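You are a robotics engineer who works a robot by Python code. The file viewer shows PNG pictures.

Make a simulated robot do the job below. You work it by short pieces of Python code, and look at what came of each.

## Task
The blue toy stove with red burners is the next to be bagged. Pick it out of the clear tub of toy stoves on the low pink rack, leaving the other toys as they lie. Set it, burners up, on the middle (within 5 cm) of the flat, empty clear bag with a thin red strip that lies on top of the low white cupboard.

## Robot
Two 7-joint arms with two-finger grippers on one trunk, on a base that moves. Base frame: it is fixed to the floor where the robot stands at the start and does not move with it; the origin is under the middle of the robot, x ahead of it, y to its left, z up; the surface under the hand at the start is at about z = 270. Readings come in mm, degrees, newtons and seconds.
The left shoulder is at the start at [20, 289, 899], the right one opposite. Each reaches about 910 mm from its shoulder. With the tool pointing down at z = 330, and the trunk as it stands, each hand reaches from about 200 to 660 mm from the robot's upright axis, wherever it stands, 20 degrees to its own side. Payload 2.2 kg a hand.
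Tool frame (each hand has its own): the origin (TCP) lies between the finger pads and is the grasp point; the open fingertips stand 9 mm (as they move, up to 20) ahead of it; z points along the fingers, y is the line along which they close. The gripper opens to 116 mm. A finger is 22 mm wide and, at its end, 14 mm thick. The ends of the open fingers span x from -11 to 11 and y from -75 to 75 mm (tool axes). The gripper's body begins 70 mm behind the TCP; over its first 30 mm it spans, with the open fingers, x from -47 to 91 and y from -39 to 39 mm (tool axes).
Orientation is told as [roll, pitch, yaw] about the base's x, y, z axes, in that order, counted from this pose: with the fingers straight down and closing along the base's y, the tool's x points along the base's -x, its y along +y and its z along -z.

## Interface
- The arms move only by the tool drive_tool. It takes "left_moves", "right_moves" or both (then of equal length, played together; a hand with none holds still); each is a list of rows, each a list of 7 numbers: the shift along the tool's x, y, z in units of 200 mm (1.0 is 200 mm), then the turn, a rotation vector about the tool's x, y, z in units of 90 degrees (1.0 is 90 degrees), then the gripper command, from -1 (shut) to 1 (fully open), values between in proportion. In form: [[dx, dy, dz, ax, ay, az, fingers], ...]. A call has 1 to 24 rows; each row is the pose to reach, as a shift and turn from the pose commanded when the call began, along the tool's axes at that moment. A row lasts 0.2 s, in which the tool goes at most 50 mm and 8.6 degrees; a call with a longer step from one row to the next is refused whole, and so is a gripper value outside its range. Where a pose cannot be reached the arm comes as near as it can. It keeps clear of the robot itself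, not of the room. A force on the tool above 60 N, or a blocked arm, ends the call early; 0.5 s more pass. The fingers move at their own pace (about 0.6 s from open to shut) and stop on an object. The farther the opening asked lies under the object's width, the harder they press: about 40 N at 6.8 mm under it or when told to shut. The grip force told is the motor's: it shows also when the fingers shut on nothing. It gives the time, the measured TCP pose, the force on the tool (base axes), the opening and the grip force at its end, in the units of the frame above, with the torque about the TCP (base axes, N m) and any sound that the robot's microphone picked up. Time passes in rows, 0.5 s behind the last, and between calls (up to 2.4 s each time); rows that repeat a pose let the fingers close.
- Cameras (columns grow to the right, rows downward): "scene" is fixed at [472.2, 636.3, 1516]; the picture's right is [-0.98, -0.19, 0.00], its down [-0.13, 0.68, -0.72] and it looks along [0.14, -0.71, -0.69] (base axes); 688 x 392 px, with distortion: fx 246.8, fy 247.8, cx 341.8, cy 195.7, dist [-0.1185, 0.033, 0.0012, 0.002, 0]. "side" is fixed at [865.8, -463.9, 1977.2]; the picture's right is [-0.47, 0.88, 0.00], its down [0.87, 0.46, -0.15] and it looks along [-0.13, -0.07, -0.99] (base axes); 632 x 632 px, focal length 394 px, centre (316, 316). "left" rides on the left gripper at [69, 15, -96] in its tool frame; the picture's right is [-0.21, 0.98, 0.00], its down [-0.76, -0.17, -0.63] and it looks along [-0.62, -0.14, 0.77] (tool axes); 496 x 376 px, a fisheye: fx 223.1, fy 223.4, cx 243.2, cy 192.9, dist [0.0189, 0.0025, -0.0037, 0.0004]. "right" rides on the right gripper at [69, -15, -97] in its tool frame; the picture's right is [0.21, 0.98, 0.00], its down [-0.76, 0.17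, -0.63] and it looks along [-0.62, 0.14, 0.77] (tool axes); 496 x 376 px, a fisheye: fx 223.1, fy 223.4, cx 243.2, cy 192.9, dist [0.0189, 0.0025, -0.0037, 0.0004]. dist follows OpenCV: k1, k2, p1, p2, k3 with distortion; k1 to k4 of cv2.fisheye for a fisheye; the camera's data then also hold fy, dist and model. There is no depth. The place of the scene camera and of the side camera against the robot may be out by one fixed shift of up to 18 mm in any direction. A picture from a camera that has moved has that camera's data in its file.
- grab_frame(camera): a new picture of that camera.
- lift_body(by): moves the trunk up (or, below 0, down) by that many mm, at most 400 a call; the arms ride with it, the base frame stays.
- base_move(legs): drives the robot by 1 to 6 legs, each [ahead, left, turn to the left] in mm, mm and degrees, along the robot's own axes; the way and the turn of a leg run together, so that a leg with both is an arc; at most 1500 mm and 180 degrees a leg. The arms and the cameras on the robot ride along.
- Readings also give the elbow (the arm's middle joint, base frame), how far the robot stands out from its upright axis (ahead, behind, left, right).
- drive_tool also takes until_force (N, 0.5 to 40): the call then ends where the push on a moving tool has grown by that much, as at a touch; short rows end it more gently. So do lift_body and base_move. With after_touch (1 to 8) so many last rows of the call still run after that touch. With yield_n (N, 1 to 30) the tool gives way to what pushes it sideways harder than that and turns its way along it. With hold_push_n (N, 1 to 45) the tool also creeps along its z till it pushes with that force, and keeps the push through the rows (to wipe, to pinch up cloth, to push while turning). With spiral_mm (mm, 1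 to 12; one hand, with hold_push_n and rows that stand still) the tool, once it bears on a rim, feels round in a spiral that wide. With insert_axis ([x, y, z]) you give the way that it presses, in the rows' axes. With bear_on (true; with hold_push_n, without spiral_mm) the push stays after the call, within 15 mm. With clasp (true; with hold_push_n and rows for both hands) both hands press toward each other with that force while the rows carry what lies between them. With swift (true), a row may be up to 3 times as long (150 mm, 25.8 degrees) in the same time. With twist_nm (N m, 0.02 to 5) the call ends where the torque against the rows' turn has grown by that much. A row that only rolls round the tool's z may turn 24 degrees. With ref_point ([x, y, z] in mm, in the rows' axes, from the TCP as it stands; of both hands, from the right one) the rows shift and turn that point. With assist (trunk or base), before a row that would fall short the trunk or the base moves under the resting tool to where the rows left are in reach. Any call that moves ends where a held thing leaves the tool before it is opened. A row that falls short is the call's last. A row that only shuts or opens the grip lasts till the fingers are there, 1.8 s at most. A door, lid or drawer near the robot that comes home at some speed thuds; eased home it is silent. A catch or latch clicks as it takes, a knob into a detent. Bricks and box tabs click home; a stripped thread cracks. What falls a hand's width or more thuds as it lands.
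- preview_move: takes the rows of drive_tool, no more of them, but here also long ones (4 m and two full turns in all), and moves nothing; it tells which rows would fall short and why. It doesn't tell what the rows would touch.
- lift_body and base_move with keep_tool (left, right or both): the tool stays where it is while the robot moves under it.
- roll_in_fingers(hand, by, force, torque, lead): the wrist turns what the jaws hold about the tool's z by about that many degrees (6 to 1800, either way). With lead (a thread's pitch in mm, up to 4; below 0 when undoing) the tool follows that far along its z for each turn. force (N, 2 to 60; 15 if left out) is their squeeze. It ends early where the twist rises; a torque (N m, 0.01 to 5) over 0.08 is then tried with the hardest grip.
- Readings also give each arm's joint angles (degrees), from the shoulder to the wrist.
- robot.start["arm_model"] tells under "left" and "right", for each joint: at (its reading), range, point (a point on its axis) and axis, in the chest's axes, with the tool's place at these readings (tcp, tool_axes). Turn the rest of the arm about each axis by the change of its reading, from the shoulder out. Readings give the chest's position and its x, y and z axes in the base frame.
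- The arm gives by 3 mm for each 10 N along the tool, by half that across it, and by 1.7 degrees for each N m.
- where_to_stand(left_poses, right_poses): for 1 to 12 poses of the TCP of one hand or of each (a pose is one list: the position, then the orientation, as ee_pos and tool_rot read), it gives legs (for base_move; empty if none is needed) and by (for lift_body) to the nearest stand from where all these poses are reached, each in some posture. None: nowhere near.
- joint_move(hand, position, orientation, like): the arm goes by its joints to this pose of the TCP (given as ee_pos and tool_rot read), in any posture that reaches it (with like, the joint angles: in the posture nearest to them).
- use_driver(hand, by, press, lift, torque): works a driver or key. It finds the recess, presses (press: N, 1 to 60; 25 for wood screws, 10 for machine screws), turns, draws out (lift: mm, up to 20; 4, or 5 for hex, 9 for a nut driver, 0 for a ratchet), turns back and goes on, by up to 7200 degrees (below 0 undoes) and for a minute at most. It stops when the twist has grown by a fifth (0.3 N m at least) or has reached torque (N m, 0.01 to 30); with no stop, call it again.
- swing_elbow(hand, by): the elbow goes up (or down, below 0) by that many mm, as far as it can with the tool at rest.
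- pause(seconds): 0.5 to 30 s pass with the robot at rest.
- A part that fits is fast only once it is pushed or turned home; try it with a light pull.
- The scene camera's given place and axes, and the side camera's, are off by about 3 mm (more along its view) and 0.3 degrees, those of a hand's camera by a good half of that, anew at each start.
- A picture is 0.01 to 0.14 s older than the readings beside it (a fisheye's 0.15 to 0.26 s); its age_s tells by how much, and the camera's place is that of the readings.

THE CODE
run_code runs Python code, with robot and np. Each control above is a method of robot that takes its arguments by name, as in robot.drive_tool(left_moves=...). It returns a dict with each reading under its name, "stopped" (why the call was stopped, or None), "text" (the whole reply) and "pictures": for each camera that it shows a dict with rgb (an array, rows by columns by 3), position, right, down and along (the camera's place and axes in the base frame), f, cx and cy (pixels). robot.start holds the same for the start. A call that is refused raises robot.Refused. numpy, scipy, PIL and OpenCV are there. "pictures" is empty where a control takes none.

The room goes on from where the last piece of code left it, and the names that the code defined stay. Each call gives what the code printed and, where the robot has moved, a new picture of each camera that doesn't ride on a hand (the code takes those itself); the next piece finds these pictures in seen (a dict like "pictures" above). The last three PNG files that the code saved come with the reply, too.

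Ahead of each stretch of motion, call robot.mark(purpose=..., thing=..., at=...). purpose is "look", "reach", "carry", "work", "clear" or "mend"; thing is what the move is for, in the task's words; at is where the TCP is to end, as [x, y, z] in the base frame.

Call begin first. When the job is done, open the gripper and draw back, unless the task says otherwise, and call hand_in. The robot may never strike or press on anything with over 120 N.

Request:
begin()

```text
The code runs in /workdir/runs/start0.
time: 0.0
left_ee_pos: [348.2, 318.8, 494.5]
left_tool_rot: [-0.1, 0.1, 0.0]
left_ft_force: [0.3, 0.9, 0.0]
left_moment: [0.0, 0.02, -0.03]
left_width: 114.1
left_grasp_force: 0.1
left_joint angles: [117.9, 3.7, -3.2, 124.7, -8.9, 7.1, 4.1]
left_elbow: [355.9, 310.3, 1041.8]
right_ee_pos: [328.2, 8.0, 563.0]
right_tool_rot: [-0.1, 0.0, 0.0]
right_ft_force: [-0.1, 0.5, -0.2]
right_moment: [-0.01, -0.01, 0.01]
right_width: 114.5
right_grasp_force: 0.1
right_joint angles: [105.2, -0.8, 55.4, 112.3, 92.2, 52.5, -72.4]
right_elbow: [376.4, -258.7, 976.0]
trunk travel left (down, up): [-43.0, 447.0]
robot x, y, heading: [0.7, -2.3, -0.2]
stands out: [449.0, 274.0, 395.0, 356.0]
chest position: [4.3, 1.3, 898.0]
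chest axes: [[1.0, 0.0, -0.0041], [0.0, 1.0, -0.0014], [0.0041, 0.0014, 1.0]]
at 0 s; pictures: scene, side
```

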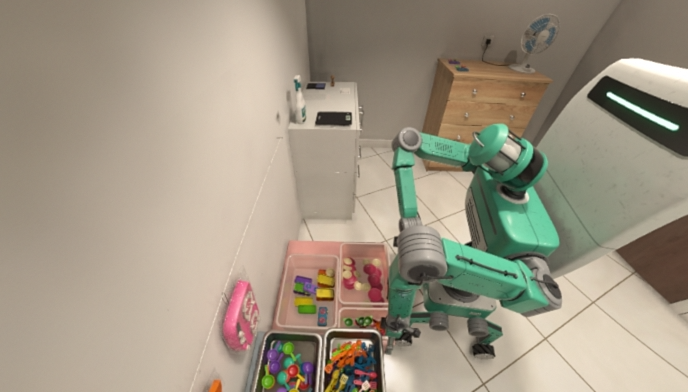

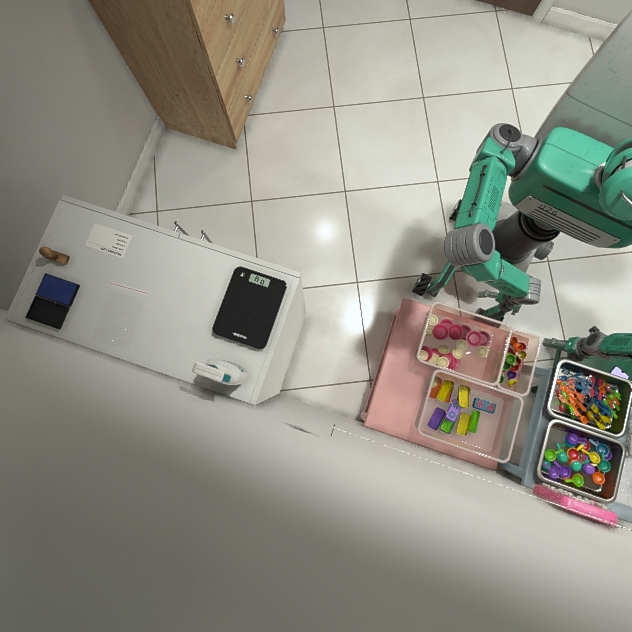

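```python
from PIL import Image
import cv2, os
print(os.getcwd())
print(robot.start.keys())
print(robot.start['arm_model'])
P={}
for c in ['scene','side','left','right']:
    r=robot.grab_frame(camera=c)
    p=r['pictures'][c]; P[c]=p
    print(c,{k:v for k,v in p.items() if k!='rgb'})
    Image.fromarray(p['rgb']).save(f'{c}0.png')
def crop(img,box,s,name):
    im=Image.fromarray(img).crop(box); im=im.resize((im.width*s,im.height*s),Image.BICUBIC); im.save(name)
crop(P['side']['rgb'],(390,280,570,490),5,'a.png')
crop(P['scene']['rgb'],(260,220,420,350),6,'b.png')
crop(P['side']['rgb'],(0,180,320,420),4,'c.png')
```

```text
/workdir/runs/start0
dict_keys(['stopped', 'text', 'time', 'left_ee_pos', 'left_tool_rot', 'left_ft_force', 'left_moment', 'left_width', 'left_grasp_force', 'left_joint angles', 'left_elbow', 'right_ee_pos', 'right_tool_rot', 'right_ft_force', 'right_moment', 'right_width', 'right_grasp_force', 'right_joint angles', 'right_elbow', 'trunk travel left (down, up)', 'robot x, y, heading', 'stands out', 'chest position', 'chest axes', 'pictures', 'arm_model'])
{'left': {'at': [117.92, 3.67, -3.18, 124.67, -8.91, 7.06, 4.12], 'range': [[-66.0, 170.0], [-23.0, 147.0], [-147.0, 147.0], [2.0, 144.0], [-164.0, 164.0], [-115.0, 115.0], [-172.0, 172.0]], 'point': [[16.3, 214.4, 1.4], [16.3, 287.3, 1.5], [112.4, 294.2, 52.9], [351.2, 312.2, 145.4], [369.7, 315.9, 35.0], [343.3, 318.3, -191.9], [343.7, 318.4, -246.9]], 'axis': [[0.0, -1.0, -0.0014], [-0.4719, -0.0012, 0.8817], [-0.8799, -0.0634, -0.471], [-0.0826, 0.9964, 0.0202], [0.1155, -0.0105, 0.9932], [-0.0717, -0.9974, -0.0022], [-0.0071, -0.0017, 1.0]], 'slides': [False, False, False, False, False, False, False], 'tcp': [344.8, 318.7, -399.6], 'tool_axes': [[-1.0, -0.0002, -0.0071], [-0.0002, 1.0, 0.0017],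 [0.0071, 0.0017, -1.0]]}, 'right': {'at': [105.18, -0.82, 55.38, 112.25, 92.16, 52.49, -72.35], 'range': [[-66.0, 170.0], [-23.0, 147.0], [-147.0, 147.0], [2.0, 144.0], [-164.0, 164.0], [-115.0, 115.0], [-172.0, 172.0]], 'point': [[16.3, -216.9, 0.8], [16.3, -289.8, 0.7], [121.6, -288.3, 29.7], [371.6, -259.0, 80.2], [375.7, -167.4, 15.9], [321.9, 5.5, -123.3], [322.3, 5.6, -178.3]], 'axis': [[0.0, -1.0, -0.0014], [0.2657, 0.0013, -0.964], [0.9639, 0.014, 0.2657], [-0.2265, 0.567, 0.792], [-0.2359, 0.757, -0.6094], [-0.9529, -0.3033, -0.0079], [0.0077, 0.0018, -1.0]], 'slides': [False, False, False, False, False, False, False], 'tcp': [323.5, 5.9, -330.9], 'tool_axes': [[-1.0, -0.0001, -0.0077], [-0.0001, 1.0, 0.0018], [0.0077, 0.0018, -1.0]]}}
scene {'position': array([ 472.2,  636.3, 1516. ]), 'right': array([-0.9816, -0.191 ,  0.    ]), 'down': array([-0.1323,  0.6798, -0.7213]), 'along': array([ 0.1378, -0.708 , -0.6926]), 'f': 246.8, 'cx': 341.8, 'cy': 195.7, 'fy': 247.8, 'dist': array([-0.1185,  0.033 ,  0.0012,  0.002 ,  0.    ]), 'model': 'radial', 'age_s': 0.03}
side {'position': array([ 865.8, -463.9, 1977.2]), 'right': array([-0.4688,  0.8833,  0.    ]), 'down': array([ 0.8731,  0.4634, -0.1517]), 'along': array([-0.134 , -0.0711, -0.9884]), 'f': 393.9, 'cx': 316.0, 'cy': 316.0, 'age_s': 0.037}
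left {'position': array([279.6, 334.4, 590.5]), 'right': array([ 0.2133,  0.9769, -0.0014]), 'down': array([ 0.7571, -0.1644,  0.6323]), 'along': array([ 0.6176, -0.1359, -0.7747]), 'f': 223.1, 'cx': 243.2, 'cy': 192.9, 'fy': 223.4, 'dist': array([ 0.0189,  0.0025, -0.0037,  0.0004]), 'model': 'fisheye', 'age_s': 0.173}
right {'position': array([258.8,  -8. , 660.1]), 'right': array([-2.156e-01,  9.765e-01, -6.000e-04]), 'down': array([0.7565, 0.1674, 0.6322]), 'along': array([ 0.6174,  0.1358, -0.7749]), 'f': 223.1, 'cx': 243.2, 'cy': 192.9, 'fy': 223.4, 'dist': array([ 0.0189,  0.0025, -0.0037,  0.0004]), 'model': 'fisheye', 'age_s': 0.183}
at 0 s; pictures: a.png, b.png, c.png
```

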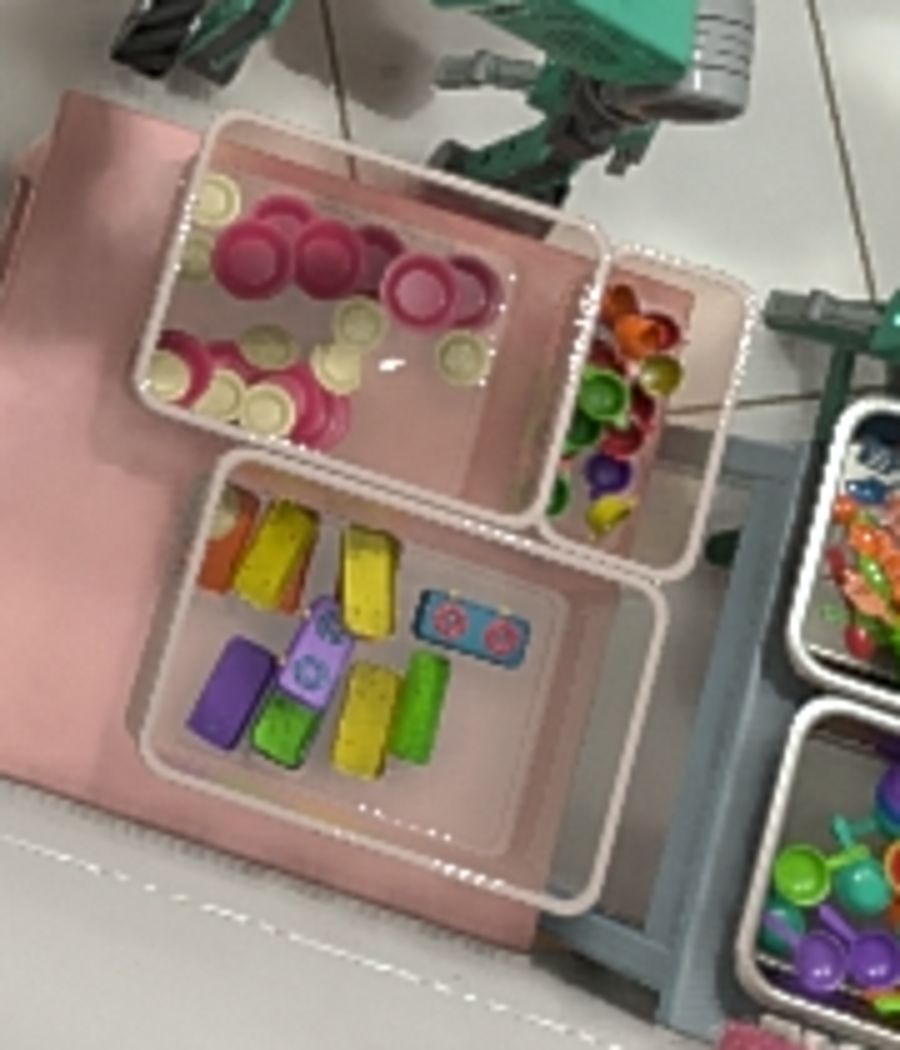

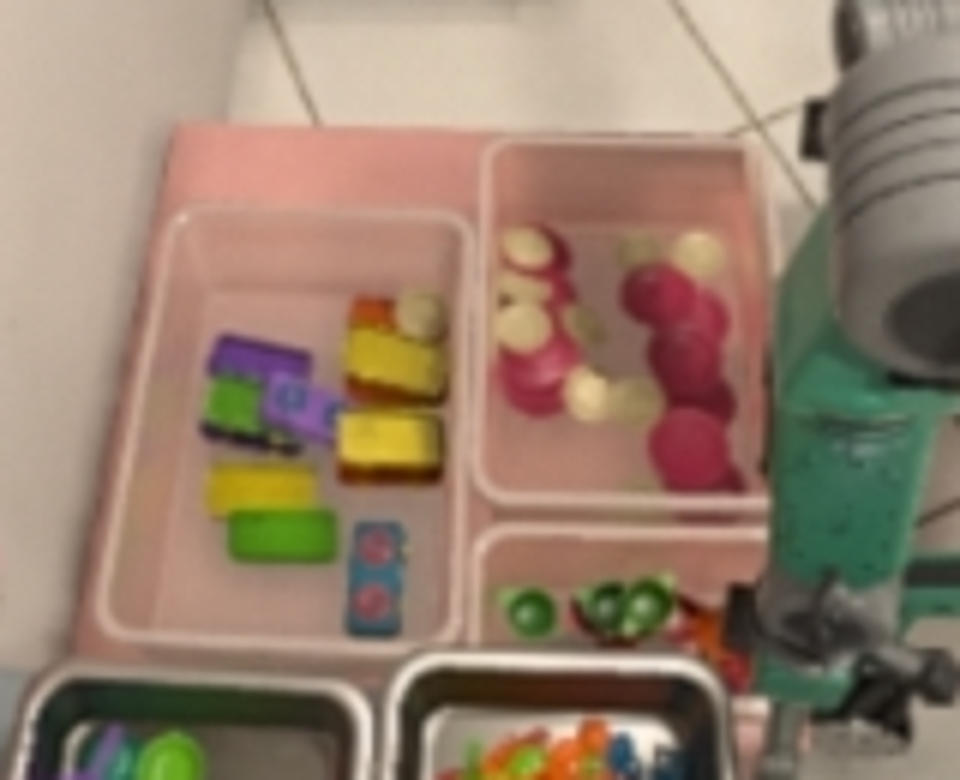

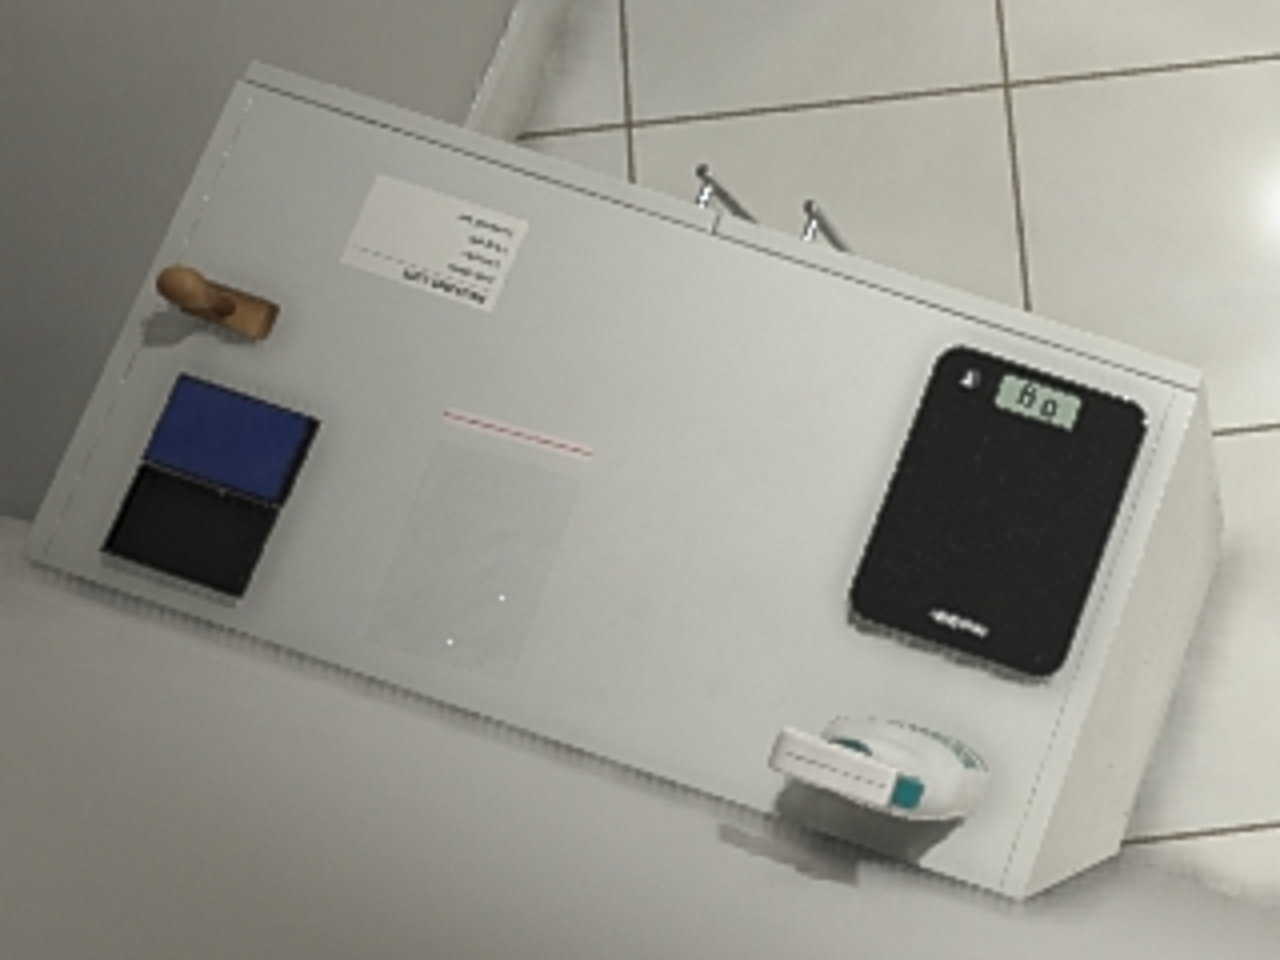

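```python
crop(P['left']['rgb'],(0,0,496,376),2,'a.png')
crop(P['right']['rgb'],(0,0,496,376),3,'b.png')
crop(P['scene']['rgb'],(270,60,400,230),6,'c.png')
```

```text
at 0 s; pictures: a.png, b.png, c.png
```

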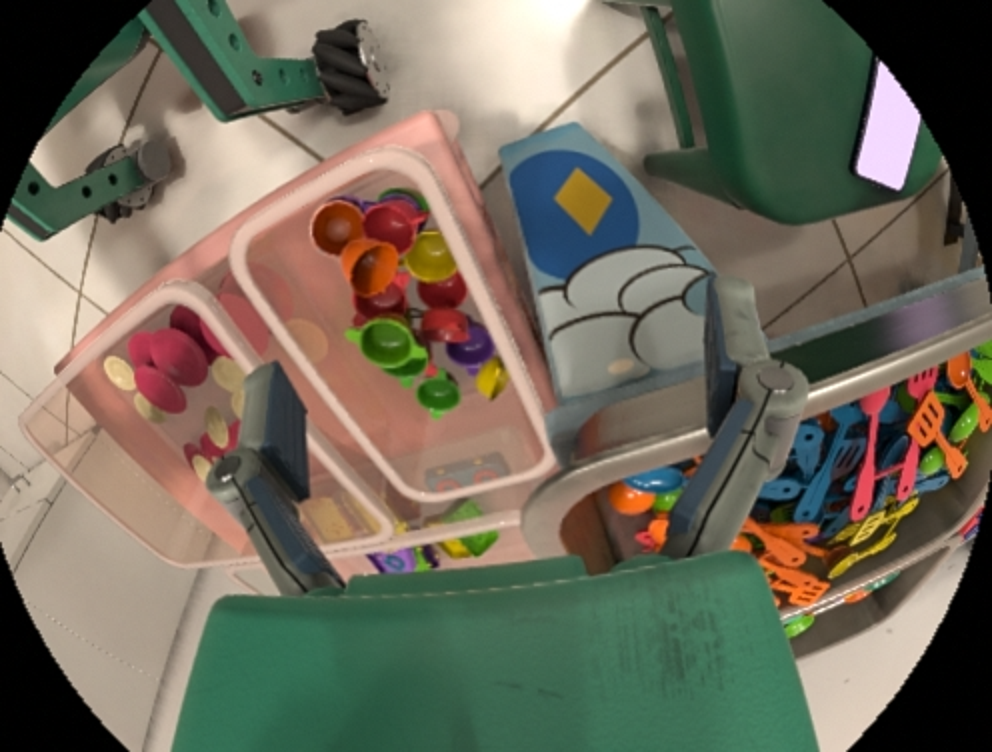

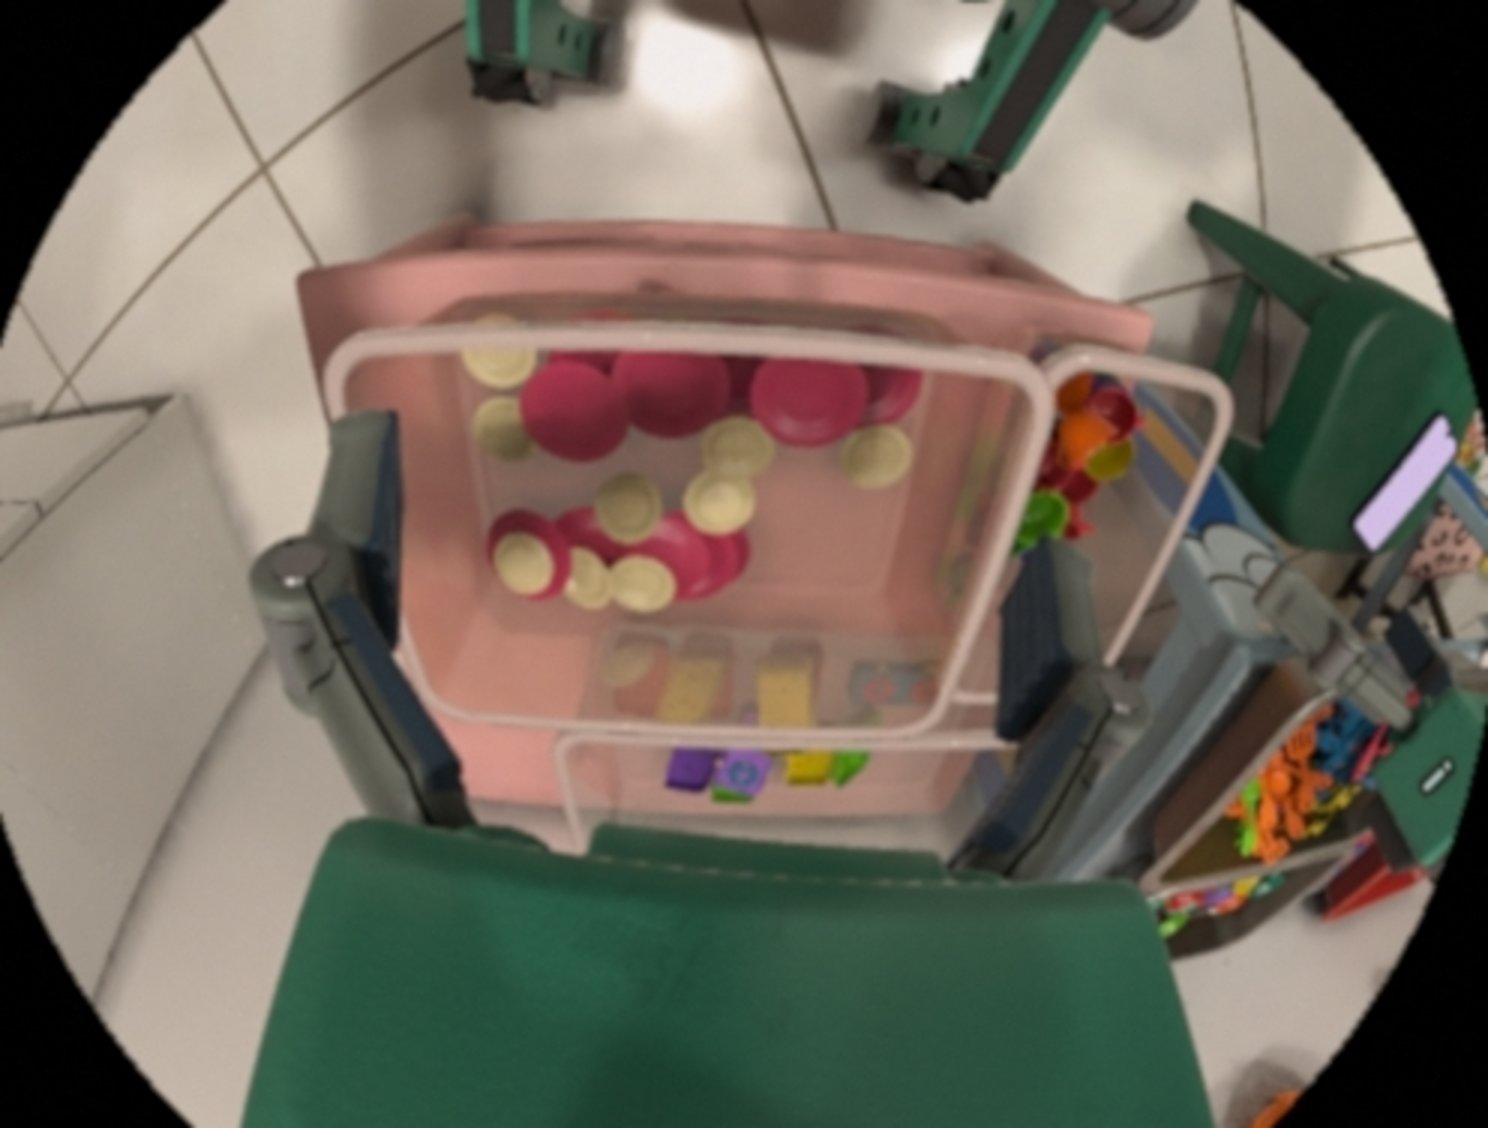

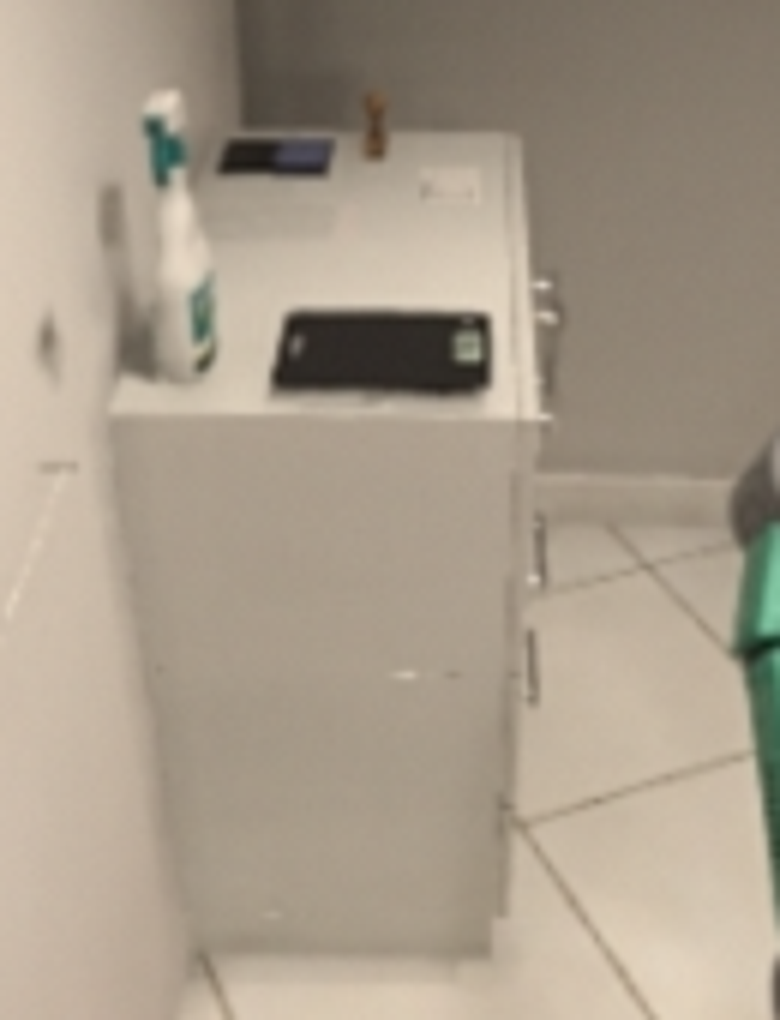

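```python
from scipy.spatial.transform import Rotation as Rot
np.set_printoptions(precision=1,suppress=True)
def KD(p):
    return np.array([[p['f'],0,p['cx']],[0,p.get('fy',p['f']),p['cy']],[0,0,1.]]), np.array(p.get('dist',np.zeros(5)),float)
def RC(p): return np.array([p['right'],p['down'],p['along']],float).T
def ray(p,uv):
    K,D=KD(p); pt=np.array([[uv]],float)
    if p.get('model')=='fisheye': n=cv2.fisheye.undistortPoints(pt,K,D)[0,0]
    else: n=cv2.undistortPointsIter(pt,K,D,None,None,(3,100,1e-9))[0,0]
    d=RC(p)@np.array([n[0],n[1],1.]); return np.array(p['position'],float),d/np.linalg.norm(d)
def proj(p,X):
    K,D=KD(p); X=np.atleast_2d(np.array(X,float)); c=(X-p['position'])@RC(p)
    if p.get('model')=='fisheye': u=cv2.fisheye.projectPoints(c[:,None,:],np.zeros(3),np.zeros(3),K,D)[0]
    else: u=cv2.projectPoints(c,np.zeros(3),np.zeros(3),K,D)[0]
    return u[:,0,:]
def onz(p,uv,z):
    o,d=ray(p,uv); return o+d*(z-o[2])/d[2]
def tri(*obs):
    A=np.zeros((3,3));b=np.zeros(3);rs=[]
    for p,uv in obs:
        o,d=ray(p,uv);M=np.eye(3)-np.outer(d,d);A+=M;b+=M@o;rs.append((o,M))
    X=np.linalg.solve(A,b); return X,[round(float(np.linalg.norm(M@(X-o))),1) for o,M in rs]
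def un(box,s): return lambda u,v:(box[0]+(u+.5)/s-.5,box[1]+(v+.5)/s-.5)
sa=un((390,280),5); sb=un((260,220),6); sc=un((0,180),4); sd=un((270,60),6); rr=un((0,0),3); ll=un((0,0),2)
S,C,L,R=P['side'],P['scene'],P['left'],P['right']
print('burner1',tri((S,sa(450,621)),(C,sb(377,545))), tri((S,sa(450,621)),(C,sb(377,545)),(R,rr(880,690))))
print('burner2',tri((S,sa(501,637)),(C,sb(374,603))))
print('purple burner',tri((S,sa(309,672)),(C,sb(292,397))),tri((S,sa(309,672)),(C,sb(292,397)),(R,rr(742,772))))
print('rim near-left',tri((S,sa(660,595)),(C,sb(450,635))))
print('rim far-left',tri((S,sa(590,907)),(C,sb(108,628))))
print('rim far-right',tri((S,sa(148,765)),(C,sb(180,213))))
print('rim near-right',tri((S,sa(228,458)),(C,sb(464,220))),tri((S,sa(228,458)),(R,rr(565,742))))
print('rack near-right',tri((S,sa(66,90)),(R,rr(298,275))))
print('cup corner near-left',tri((S,sc(1201,370)),(C,sd(536,420))))
print('cup corner far-left',tri((S,sc(1025,899)),(C,sd(110,413))))
print('cup corner near-right',tri((S,sc(252,60)),(C,sd(520,132))))
print('cup bottom far-left',tri((S,sc(1122,850)),(C,sd(196,953))))
print('paper',tri((S,sc(528,222)),(C,sd(480,203))))
print('pad',tri((S,sc(320,421)),(C,sd(331,175))))
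print('spray top',tri((S,sc(830,765)),(C,sd(163,97))))
print('stamp top',tri((S,sc(180,285)),(C,sd(376,95))))
```

```text
burner1 (array([649.9, 196.4, 291. ]), [5.6, 5.6]) (array([647.8, 200.1, 290.1]), [6.2, 7.6, 7.4])
burner2 (array([641.5, 241.1, 287.2]), [5.8, 5.8])
purple burner (array([746. ,  99.1, 323.3]), [6.3, 6.3]) (array([744.8, 102.7, 320.8]), [6.9, 7.7, 6.7])
rim near-left (array([567.7, 289.6, 401.9]), [4.2, 4.2])
rim far-left (array([809.5, 336.3, 403.3]), [5.5, 5.5])
rim far-right (array([872.8,  -8.9, 404.1]), [4.9, 4.9])
rim near-right (array([629.3, -54.6, 398.9]), [3.6, 3.6]) (array([626.8, -46.8, 394.8]), [7.8, 7.8])
rack near-right (array([ 383. , -281.2,  254.6]), [6.5, 6.5])
cup corner near-left (array([ 616.2, -653.5,  807.6]), [5.7, 5.7])
cup corner far-left (array([1023.4, -577.5,  814.9]), [6.3, 6.3])
cup corner near-right (array([  746.9, -1418.7,   824.5]), [5.5, 5.5])
cup bottom far-left (array([1023.4, -579.9,   18. ]), [9.2, 9.2])
paper (array([  758.1, -1162.2,   820.2]), [5.9, 5.9])
pad (array([  963. , -1217. ,   821.5]), [4.8, 4.8])
spray top (array([ 974.7, -683.6, 1084.8]), [5.6, 5.6])
stamp top (array([  921.6, -1309.2,   897.2]), [6.1, 6.1])
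at 0 s; pictures: none, as the robot has not moved
```

```python
from scipy.optimize import least_squares
feats=[
 dict(side=sa(66,90),right=rr(298,275),left=ll(55,370)),
 dict(side=sa(693,293),right=rr(1152,317),left=ll(432,111)),
 dict(side=sa(461,357),right=rr(876,455),left=ll(305,341),scene=sb(630,399)),
 dict(side=sa(213,200),right=rr(499,352),left=ll(120,373),scene=sb(698,255)),
 dict(side=sa(309,672),right=rr(742,772),left=ll(396,562),scene=sb(292,397)),
 dict(side=sa(603,393),right=rr(1040,515),left=ll(384,343),scene=sb(645,603)),
 dict(side=sa(450,621),right=rr(880,690),left=ll(451,483),scene=sb(377,545)),
 dict(side=sa(267,411),right=rr(642,583),scene=sb(522,325)),
 dict(side=sa(660,375),right=rr(1108,458),left=ll(432,256)),
]
def shifted(p,s): q=dict(p); q['position']=np.array(p['position'])+s; return q
def res(x):
    s=x[:3]; out=[]
    for i,f in enumerate(feats):
        X=x[3+3*i:6+3*i]
        for c,uv in f.items():
            p=shifted(P[c],s) if c in('side','scene') else P[c]
            out+=list(proj(p,X)[0]-uv)
    return np.array(out)
x0=np.r_[np.zeros(3),np.concatenate([tri(*[(P[c],uv) for c,uv in f.items()])[0] for f in feats])]
sol=least_squares(res,x0,loss='soft_l1'); print(sol.x[:3], np.abs(sol.fun).max(), sol.fun.std()); print(sol.x[3:].reshape(-1,3))
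SH=sol.x[:3]; S2=shifted(S,SH); C2=shifted(C,SH)
def ortho(p,z,xr,yr,res_,name=None,grid=100):
    xs=np.arange(xr[1],xr[0],-res_); ys=np.arange(yr[1],yr[0],-res_)
    X,Y=np.meshgrid(xs,ys,indexing='ij'); pts=np.c_[X.ravel(),Y.ravel(),np.full(X.size,z)]
    uv=proj(p,pts).reshape(X.shape+(2,)).astype(np.float32)
    im=cv2.remap(p['rgb'],uv[...,0],uv[...,1],cv2.INTER_CUBIC).copy()
    if grid:
      ov=im.copy()
      for gx in np.arange(np.ceil(xr[0]/grid)*grid,xr[1],grid):
        r_=int(round((xr[1]-gx)/res_)); cv2.line(ov,(0,r_),(im.shape[1],r_),(0,0,255),1); cv2.putText(im,str(int(gx)),(2,r_-2),0,.4,(255,0,0),1);cv2.putText(ov,str(int(gx)),(2,r_-2),0,.4,(255,0,0),1)
      for gy in np.arange(np.ceil(yr[0]/grid)*grid,yr[1],grid):
        c_=int(round((yr[1]-gy)/res_)); cv2.line(ov,(c_,0),(c_,im.shape[0]),(0,0,255),1); cv2.putText(im,str(int(gy)),(c_+2,12),0,.4,(255,0,0),1);cv2.putText(ov,str(int(gy)),(c_+2,12),0,.4,(255,0,0),1)
      im=cv2.addWeighted(im,.7,ov,.3,0)
    if name: Image.fromarray(im).save(name)
    return im
ortho(S2,0,(-1000,1200),(-1800,800),2.2,'a.png',200)
ortho(C2,0,(-1000,1200),(-1800,800),2.2,'b.png',200)
ortho(S2,815+SH[2],(550,1200),(-1450,-550),0.8,'c.png',50)
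for h in ['left','right']:
    print(h,robot.where_to_stand(**{h+'_poses':[[646,225,270,0,0,100],[646,225,480,0,0,100]]}))
```

```text
[ 4.6 14.8 -6.5] 17.364963712546114 2.288464149274531
[[ 387.  -271.4  262.8]
 [ 293.6  291.5  259. ]
 [ 445.1  131.   274.1]
 [ 419.8 -118.1  278.4]
 [ 750.2  112.2  317.5]
 [ 429.6  227.6  333.3]
 [ 652.8  211.5  281.4]
 [ 567.1   -4.4  294.3]
 [ 385.5  272.8  308.3]]
left {'stopped': None, 'text': 'legs: [[0.0, 0.0, -60.0]]\nby: 0.0', 'legs': [[0.0, 0.0, -60.0]], 'by': 0.0, 'pictures': {}}
right {'stopped': None, 'text': 'legs: [[0.0, 75.0, 0.0], [0.0, 0.0, 90.0]]\nby: 0.0', 'legs': [[0.0, 75.0, 0.0], [0.0, 0.0, 90.0]], 'by': 0.0, 'pictures': {}}
at 0 s; pictures: scene, side, a.png, b.png, c.png
```

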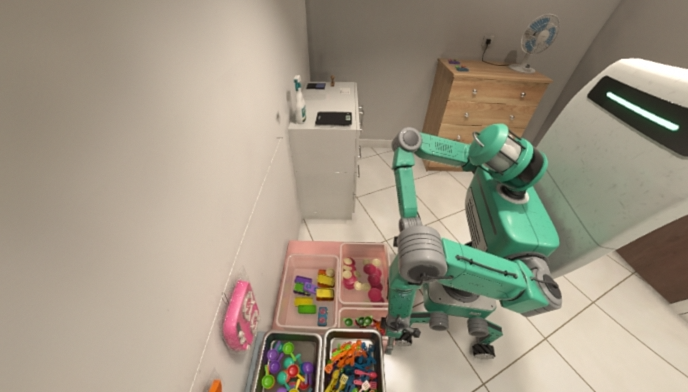

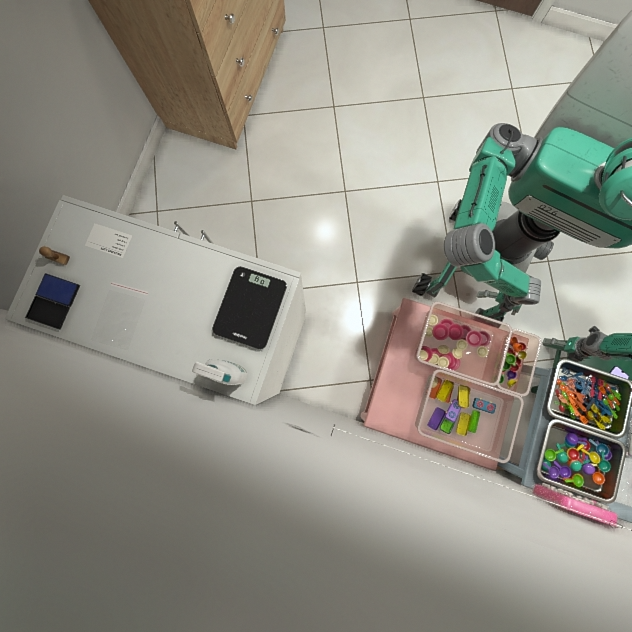

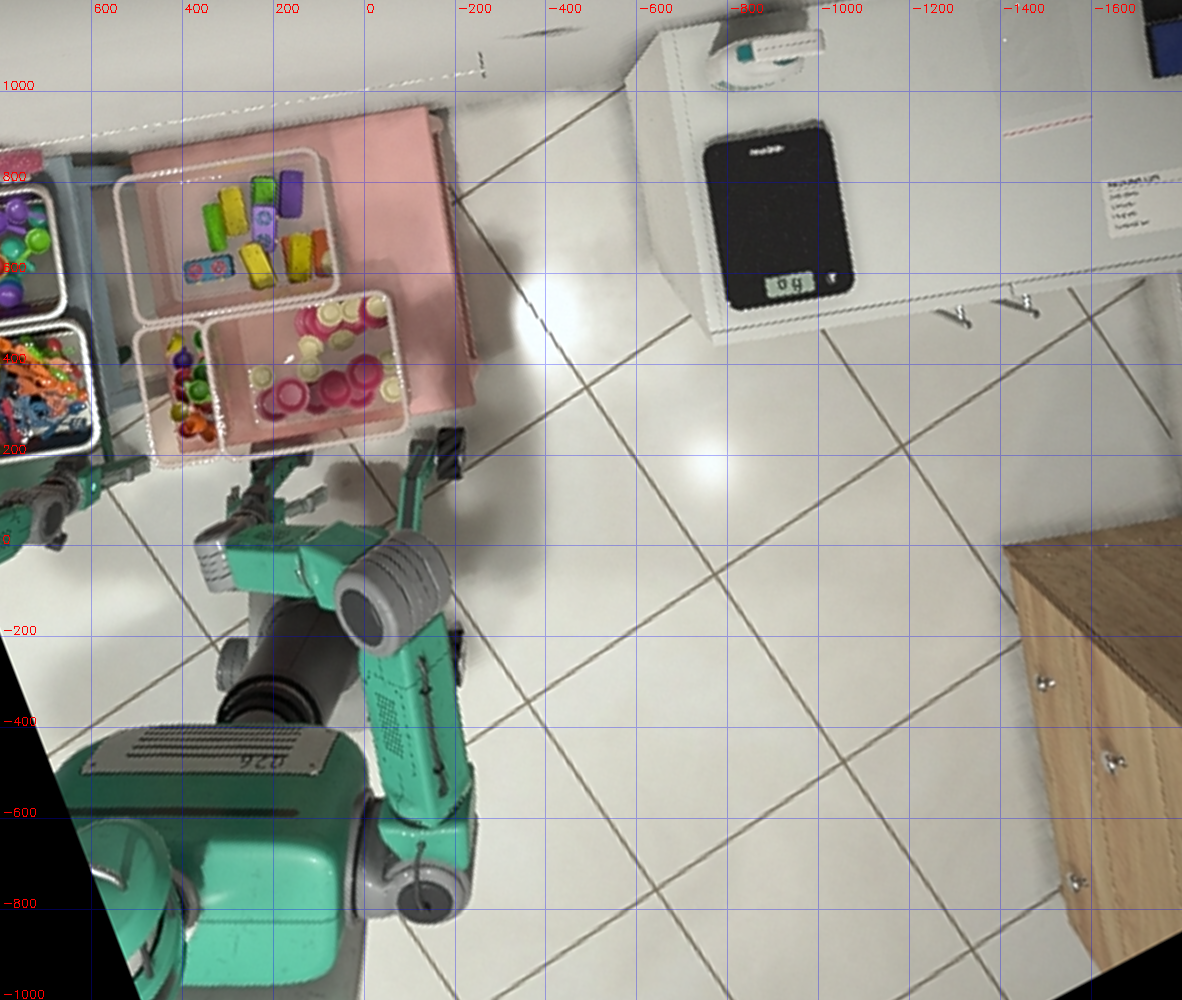

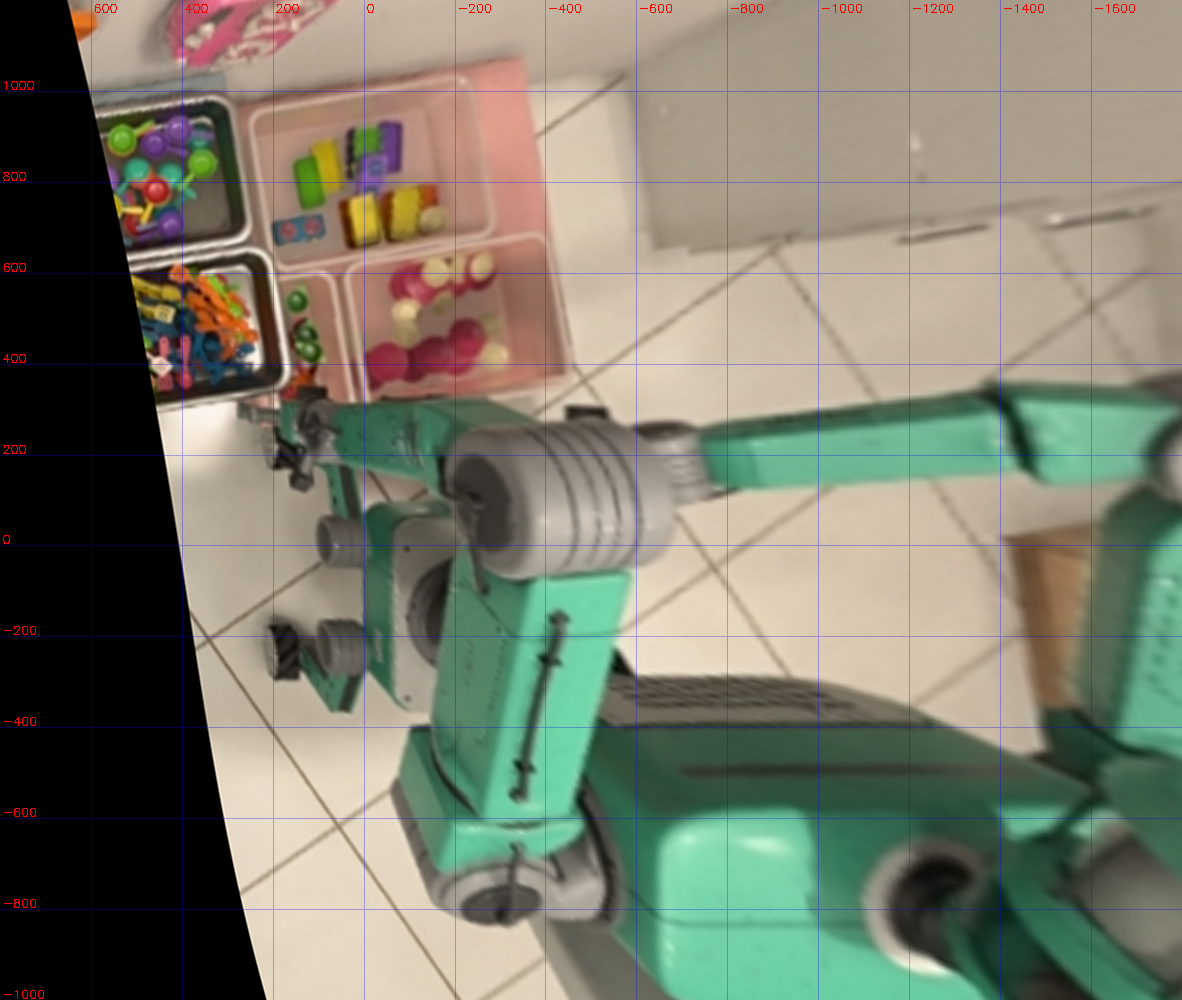

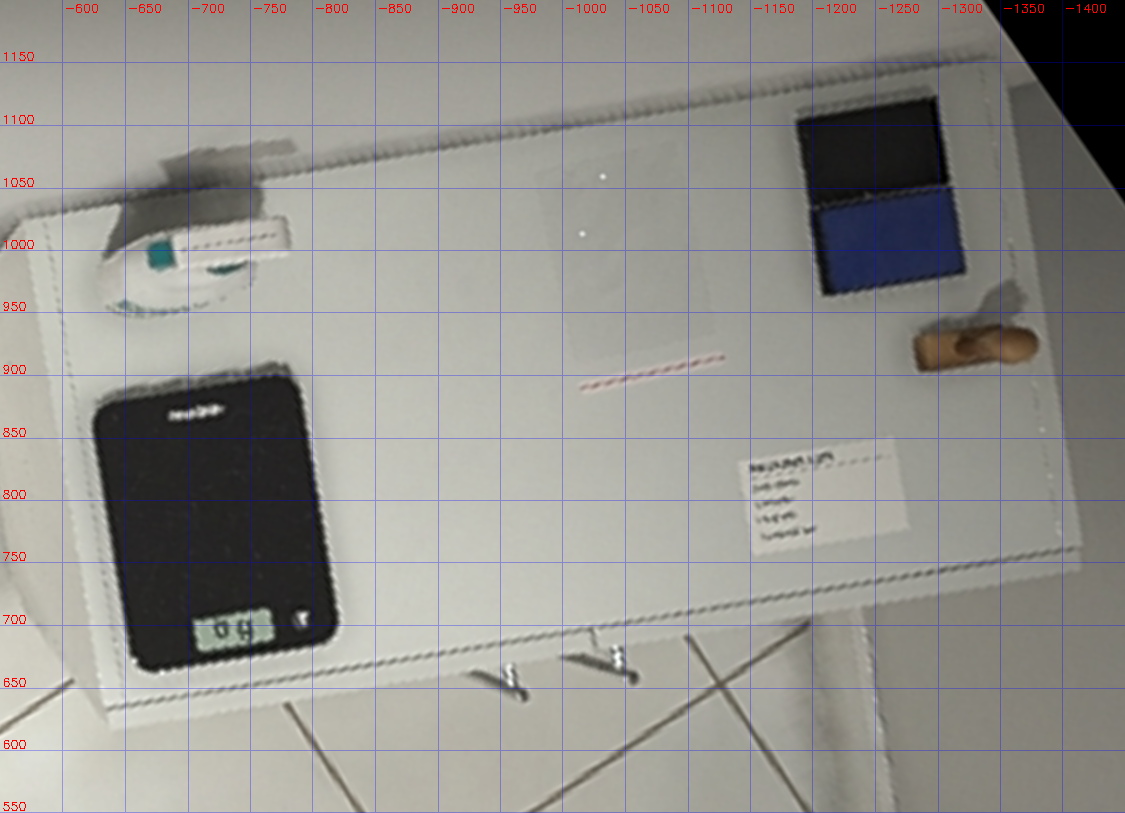

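```python
crop(P['scene']['rgb'],(370,40,688,392),3,'a.png')
crop(P['side']['rgb'],(400,0,632,380),3,'b.png')
for uv in [(540,135),(560,100),(600,50),(625,28)]: print('side',uv,onz(S2,uv,0),onz(S2,uv,500))
for uv in [(560,277),(590,262),(620,246),(688,205)]: print('scene',uv,onz(C2,uv,0),onz(C2,uv,500))
AM=robot.start['arm_model']
def fk(h,q):
    m=AM[h]; T=np.eye(4); pts=[]
    for i in range(7):
        p=np.array(m['point'][i]); a=np.array(m['axis'][i]); a=a/np.linalg.norm(a)
        pts.append(T[:3,:3]@p+T[:3,3])
        Rm=Rot.from_rotvec(a*np.radians(q[i]-m['at'][i])).as_matrix(); A=np.eye(4);A[:3,:3]=Rm;A[:3,3]=p-Rm@p; T=T@A
    return T[:3,:3]@np.array(m['tcp'])+T[:3,3], T[:3,:3]@np.array(m['tool_axes']).T, np.array(pts)
R0=np.diag([-1.,1,-1])
def Rof(rpy): return Rot.from_euler('xyz',rpy,degrees=True).as_matrix()@R0
def ik(h,pos,rpy,base,lift,q0=None):
    Rb=Rot.from_euler('z',base[2],degrees=True).as_matrix(); c=np.array([base[0],base[1],898+lift])+Rb@np.array([4,3,0])
    p=Rb.T@(np.array(pos)-c); Rt=Rb.T@Rof(rpy); m=AM[h]; q0=np.array(m['at'] if q0 is None else q0); rg=np.array(m['range'])
    def f(q):
        t,Rm,_=fk(h,q); return np.r_[t-p,300*Rot.from_matrix(Rm@Rt.T).as_rotvec(),0.02*(q-q0)]
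    s=least_squares(f,q0,bounds=(rg[:,0],rg[:,1])); return s.x, round(np.linalg.norm(s.fun[:6]),1), (Rb@fk(h,s.x)[2][3]+c)
ph=np.radians(9.4); n=np.array([np.cos(ph),np.sin(ph)]); t=np.array([-n[1],n[0]])
for th,bn,bt in [(-15,-35,-100),(-20,-42,-100),(-25,-45,-90),(-30,-48,-80),(-40,-45,-60)]:
    b=bn*n+bt*t; d=ph-np.radians(th)
    print(th,b,'margin',337-bn-274*np.cos(d)-222*np.sin(d),ik('left',[650,238,268],[0,0,100],[*b,th],0))
```

```text
side (540, 135) [-849.5   19.1    0. ] [-413.2  -99.7  500. ]
side (560, 100) [-1095.9    34.1     0. ] [-597.   -88.5  500. ]
side (600, 50) [-1491.    113.3    -0. ] [-891.9  -29.4  500. ]
side (625, 28) [-1690.2   186.5     0. ] [-1040.5    25.2   500. ]
scene (560, 277) [-880.5 -381.     0. ] [-430.9  -39.1  500. ]
scene (590, 262) [-1171.1  -550.7     0. ] [-625.3 -152.6  500. ]
scene (620, 246) [-1498.8  -754.      0. ] [-844.4 -288.6  500. ]
scene (688, 205) [-2404.9 -1393.6    -0. ] [-1450.4  -716.4   500. ]
-15 [ -18.2 -104.4] margin 30.763493518059192 (array([ 56.4,  17.6,   3.8,  10.4,   8.7, -47.1,  92.3]), np.float64(11.8), array([368.6, 205. , 682.7]))
-20 [ -25.1 -105.5] margin 31.30678245050683 (array([ 55.2,  22.5,   5.3,  11.6,  11.2, -46.9,  90.6]), np.float64(1.1), array([384.8, 200.3, 682.9]))
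-25 [-29.7 -96.1] margin 30.496226711410912 (array([ 63.9,  26.4,  -1.1,  32.2,  21.1, -36.2,  84. ]), np.float64(0.1), array([433.6, 187.9, 729.8]))
-30 [-34.3 -86.8] margin 32.36082693082241 (array([ 66.7,  30.9,  -1.6,  41.3,  26.1, -31.2,  79. ]), np.float64(0.0), array([460.2, 179.9, 748.7]))
-40 [-34.6 -66.5] margin 35.12963424081329 (array([ 69.3,  41.6,   0.9,  55.3,  34.2, -22.8,  67.9]), np.float64(0.0), array([510. , 171. , 775.4]))
at 0 s; pictures: a.png, b.png
```

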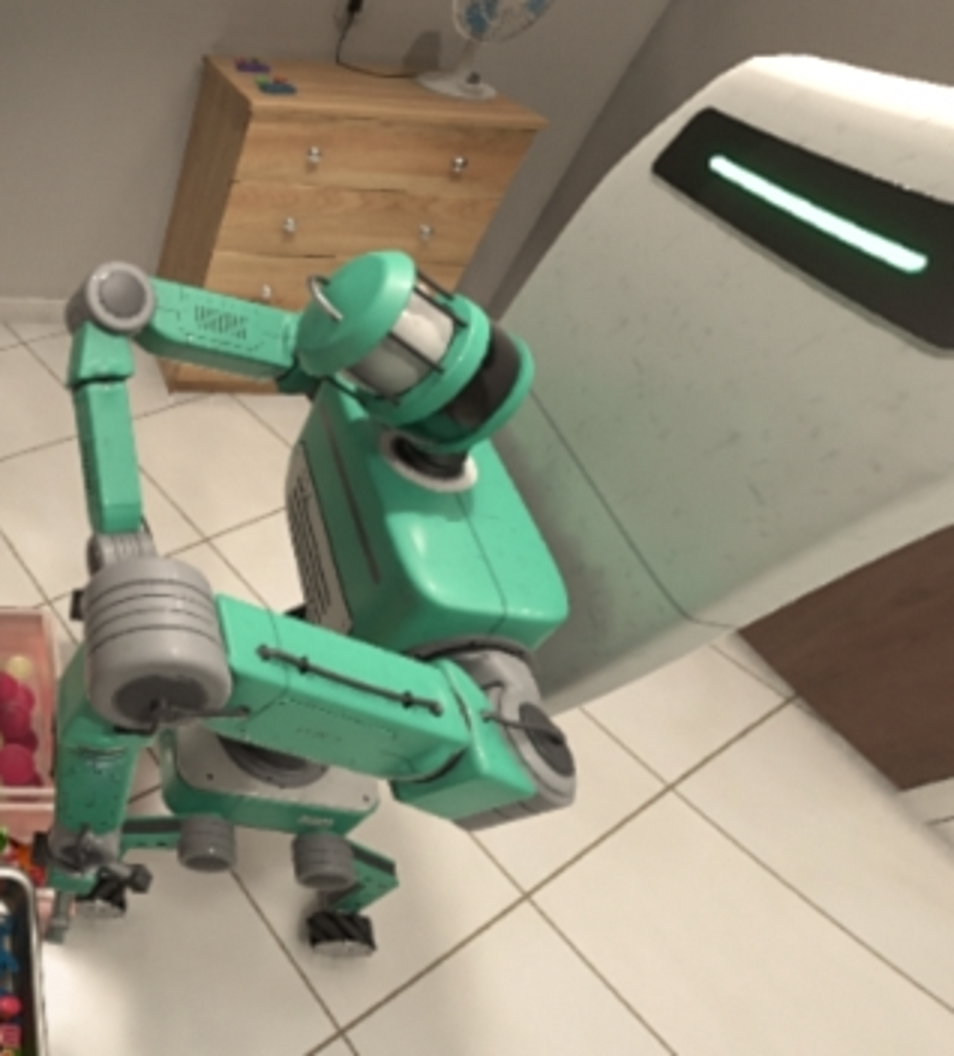

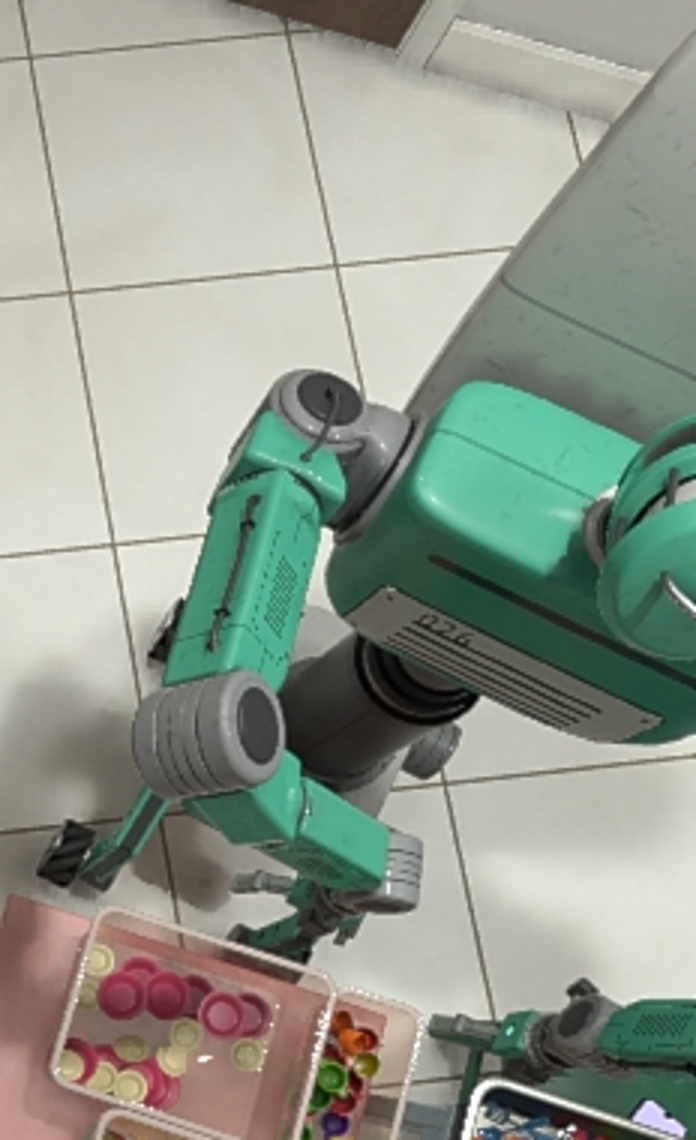

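```python
def nt(X): return np.array([X[:2]@n,X[:2]@t,X[2]])
for uv in [(470,225),(700,222),(985,245)]:
    print('rack low',[nt(onz(R,rr(*uv),z)) for z in (0,30,60)])
print('rack top',nt(onz(R,rr(298,275),260)),nt(onz(R,rr(1152,317),260)))
print('wheel L',onz(R,rr(975,200),50),onz(R,rr(1002,178),50),'wheel R',onz(R,rr(475,97),50),onz(R,rr(510,103),50))
print('wheel L by left',onz(L,ll(388,98),50),onz(L,ll(350,114),50))
def leg_for(cur,goal):
    th=np.radians(goal[2]-cur[2]); d=np.array(goal[:2])-np.array(cur[:2]); a=np.radians(cur[2])+th/2
    v=np.array([[np.cos(a),np.sin(a)],[-np.sin(a),np.cos(a)]])@d/np.sinc(th/2/np.pi)
    return [float(v[0]),float(v[1]),float(np.degrees(th))]
def along_leg(cur,leg,s):
    th=np.radians(leg[2])*s; a=np.radians(cur[2])+th/2
    d=np.array([[np.cos(a),-np.sin(a)],[np.sin(a),np.cos(a)]])@np.array(leg[:2])*s*np.sinc(th/2/np.pi)
    return np.r_[np.array(cur[:2])+d,cur[2]+np.degrees(th)]
cur=robot.start['robot x, y, heading']; goal=[*(-60*n-75*t),-33]; leg=leg_for(cur,goal); print(goal,leg)
for s in np.linspace(0,1,6):
    b=along_leg(cur,leg,s); d=ph-np.radians(b[2]); print(b,337-b[:2]@n-274*np.cos(d)-222*np.sin(d))
for z in (268,480): print(ik('left',[650,238,z],[0,0,100],goal,0))
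print('tray rim',tri((S2,sa(800,668)),(C2,sb(398,668))),tri((S2,sa(815,712)),(C2,sb(355,695))))
ortho(S2,282,(560,900),(-40,360),0.4,'a.png',50); ortho(C2,282,(560,900),(-40,360),0.4,'b.png',50)
```

```text
rack low [array([ 356.1, -302.1,    0. ]), array([ 351.5, -290.6,   30. ]), array([ 346.8, -279.2,   60. ])]
rack low [array([357.4, -74.1,   0. ]), array([352.7, -73. ,  30. ]), array([348. , -71.9,  60. ])]
rack low [array([350.4, 207.6,   0. ]), array([346. , 195.9,  30. ]), array([341.6, 184.2,  60. ])]
rack top [ 336.2 -332.3  260. ] [336.4 239.  260. ]
wheel L [270.7 217.9  50. ] [242.2 235.6  50. ] wheel R [ 271.  -230.3   50. ] [ 274.3 -197.5   50. ]
wheel L by left [274.1 219.8  50. ] [278.7 171.2  50. ]
[np.float64(-46.944882528296496), np.float64(-83.79246985502004), -33] [-22.686229364490064, -92.97200288984631, -32.8]
[ 0.7 -2.3 -0.2] 29.499473271737827
[ -5.  -20.6  -6.8] 20.28737711251312
[-12.7 -38.1 -13.3] 17.228635715621436
[-22.3 -54.6 -19.9] 20.363301679847396
[-33.8 -69.9 -26.4] 29.650328214404198
[-46.9 -83.8 -33. ] 44.968106624921234
(array([ 65.5,  34. ,  -0.3,  40.7,  26.8, -31.6,  78.2]), np.float64(0.0), array([459.1, 177. , 747.2]))
(array([108.9,  31.9, -24.2,  81.8,  29.5, -28. ,  69.2]), np.float64(0.0), array([486.2, 158.3, 971.8]))
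tray rim (array([592. , 364.3, 501.4]), [3.4, 3.4]) (array([615.4, 386. , 501.3]), [3.1, 3.1])
at 0 s; pictures: a.png, b.png
```

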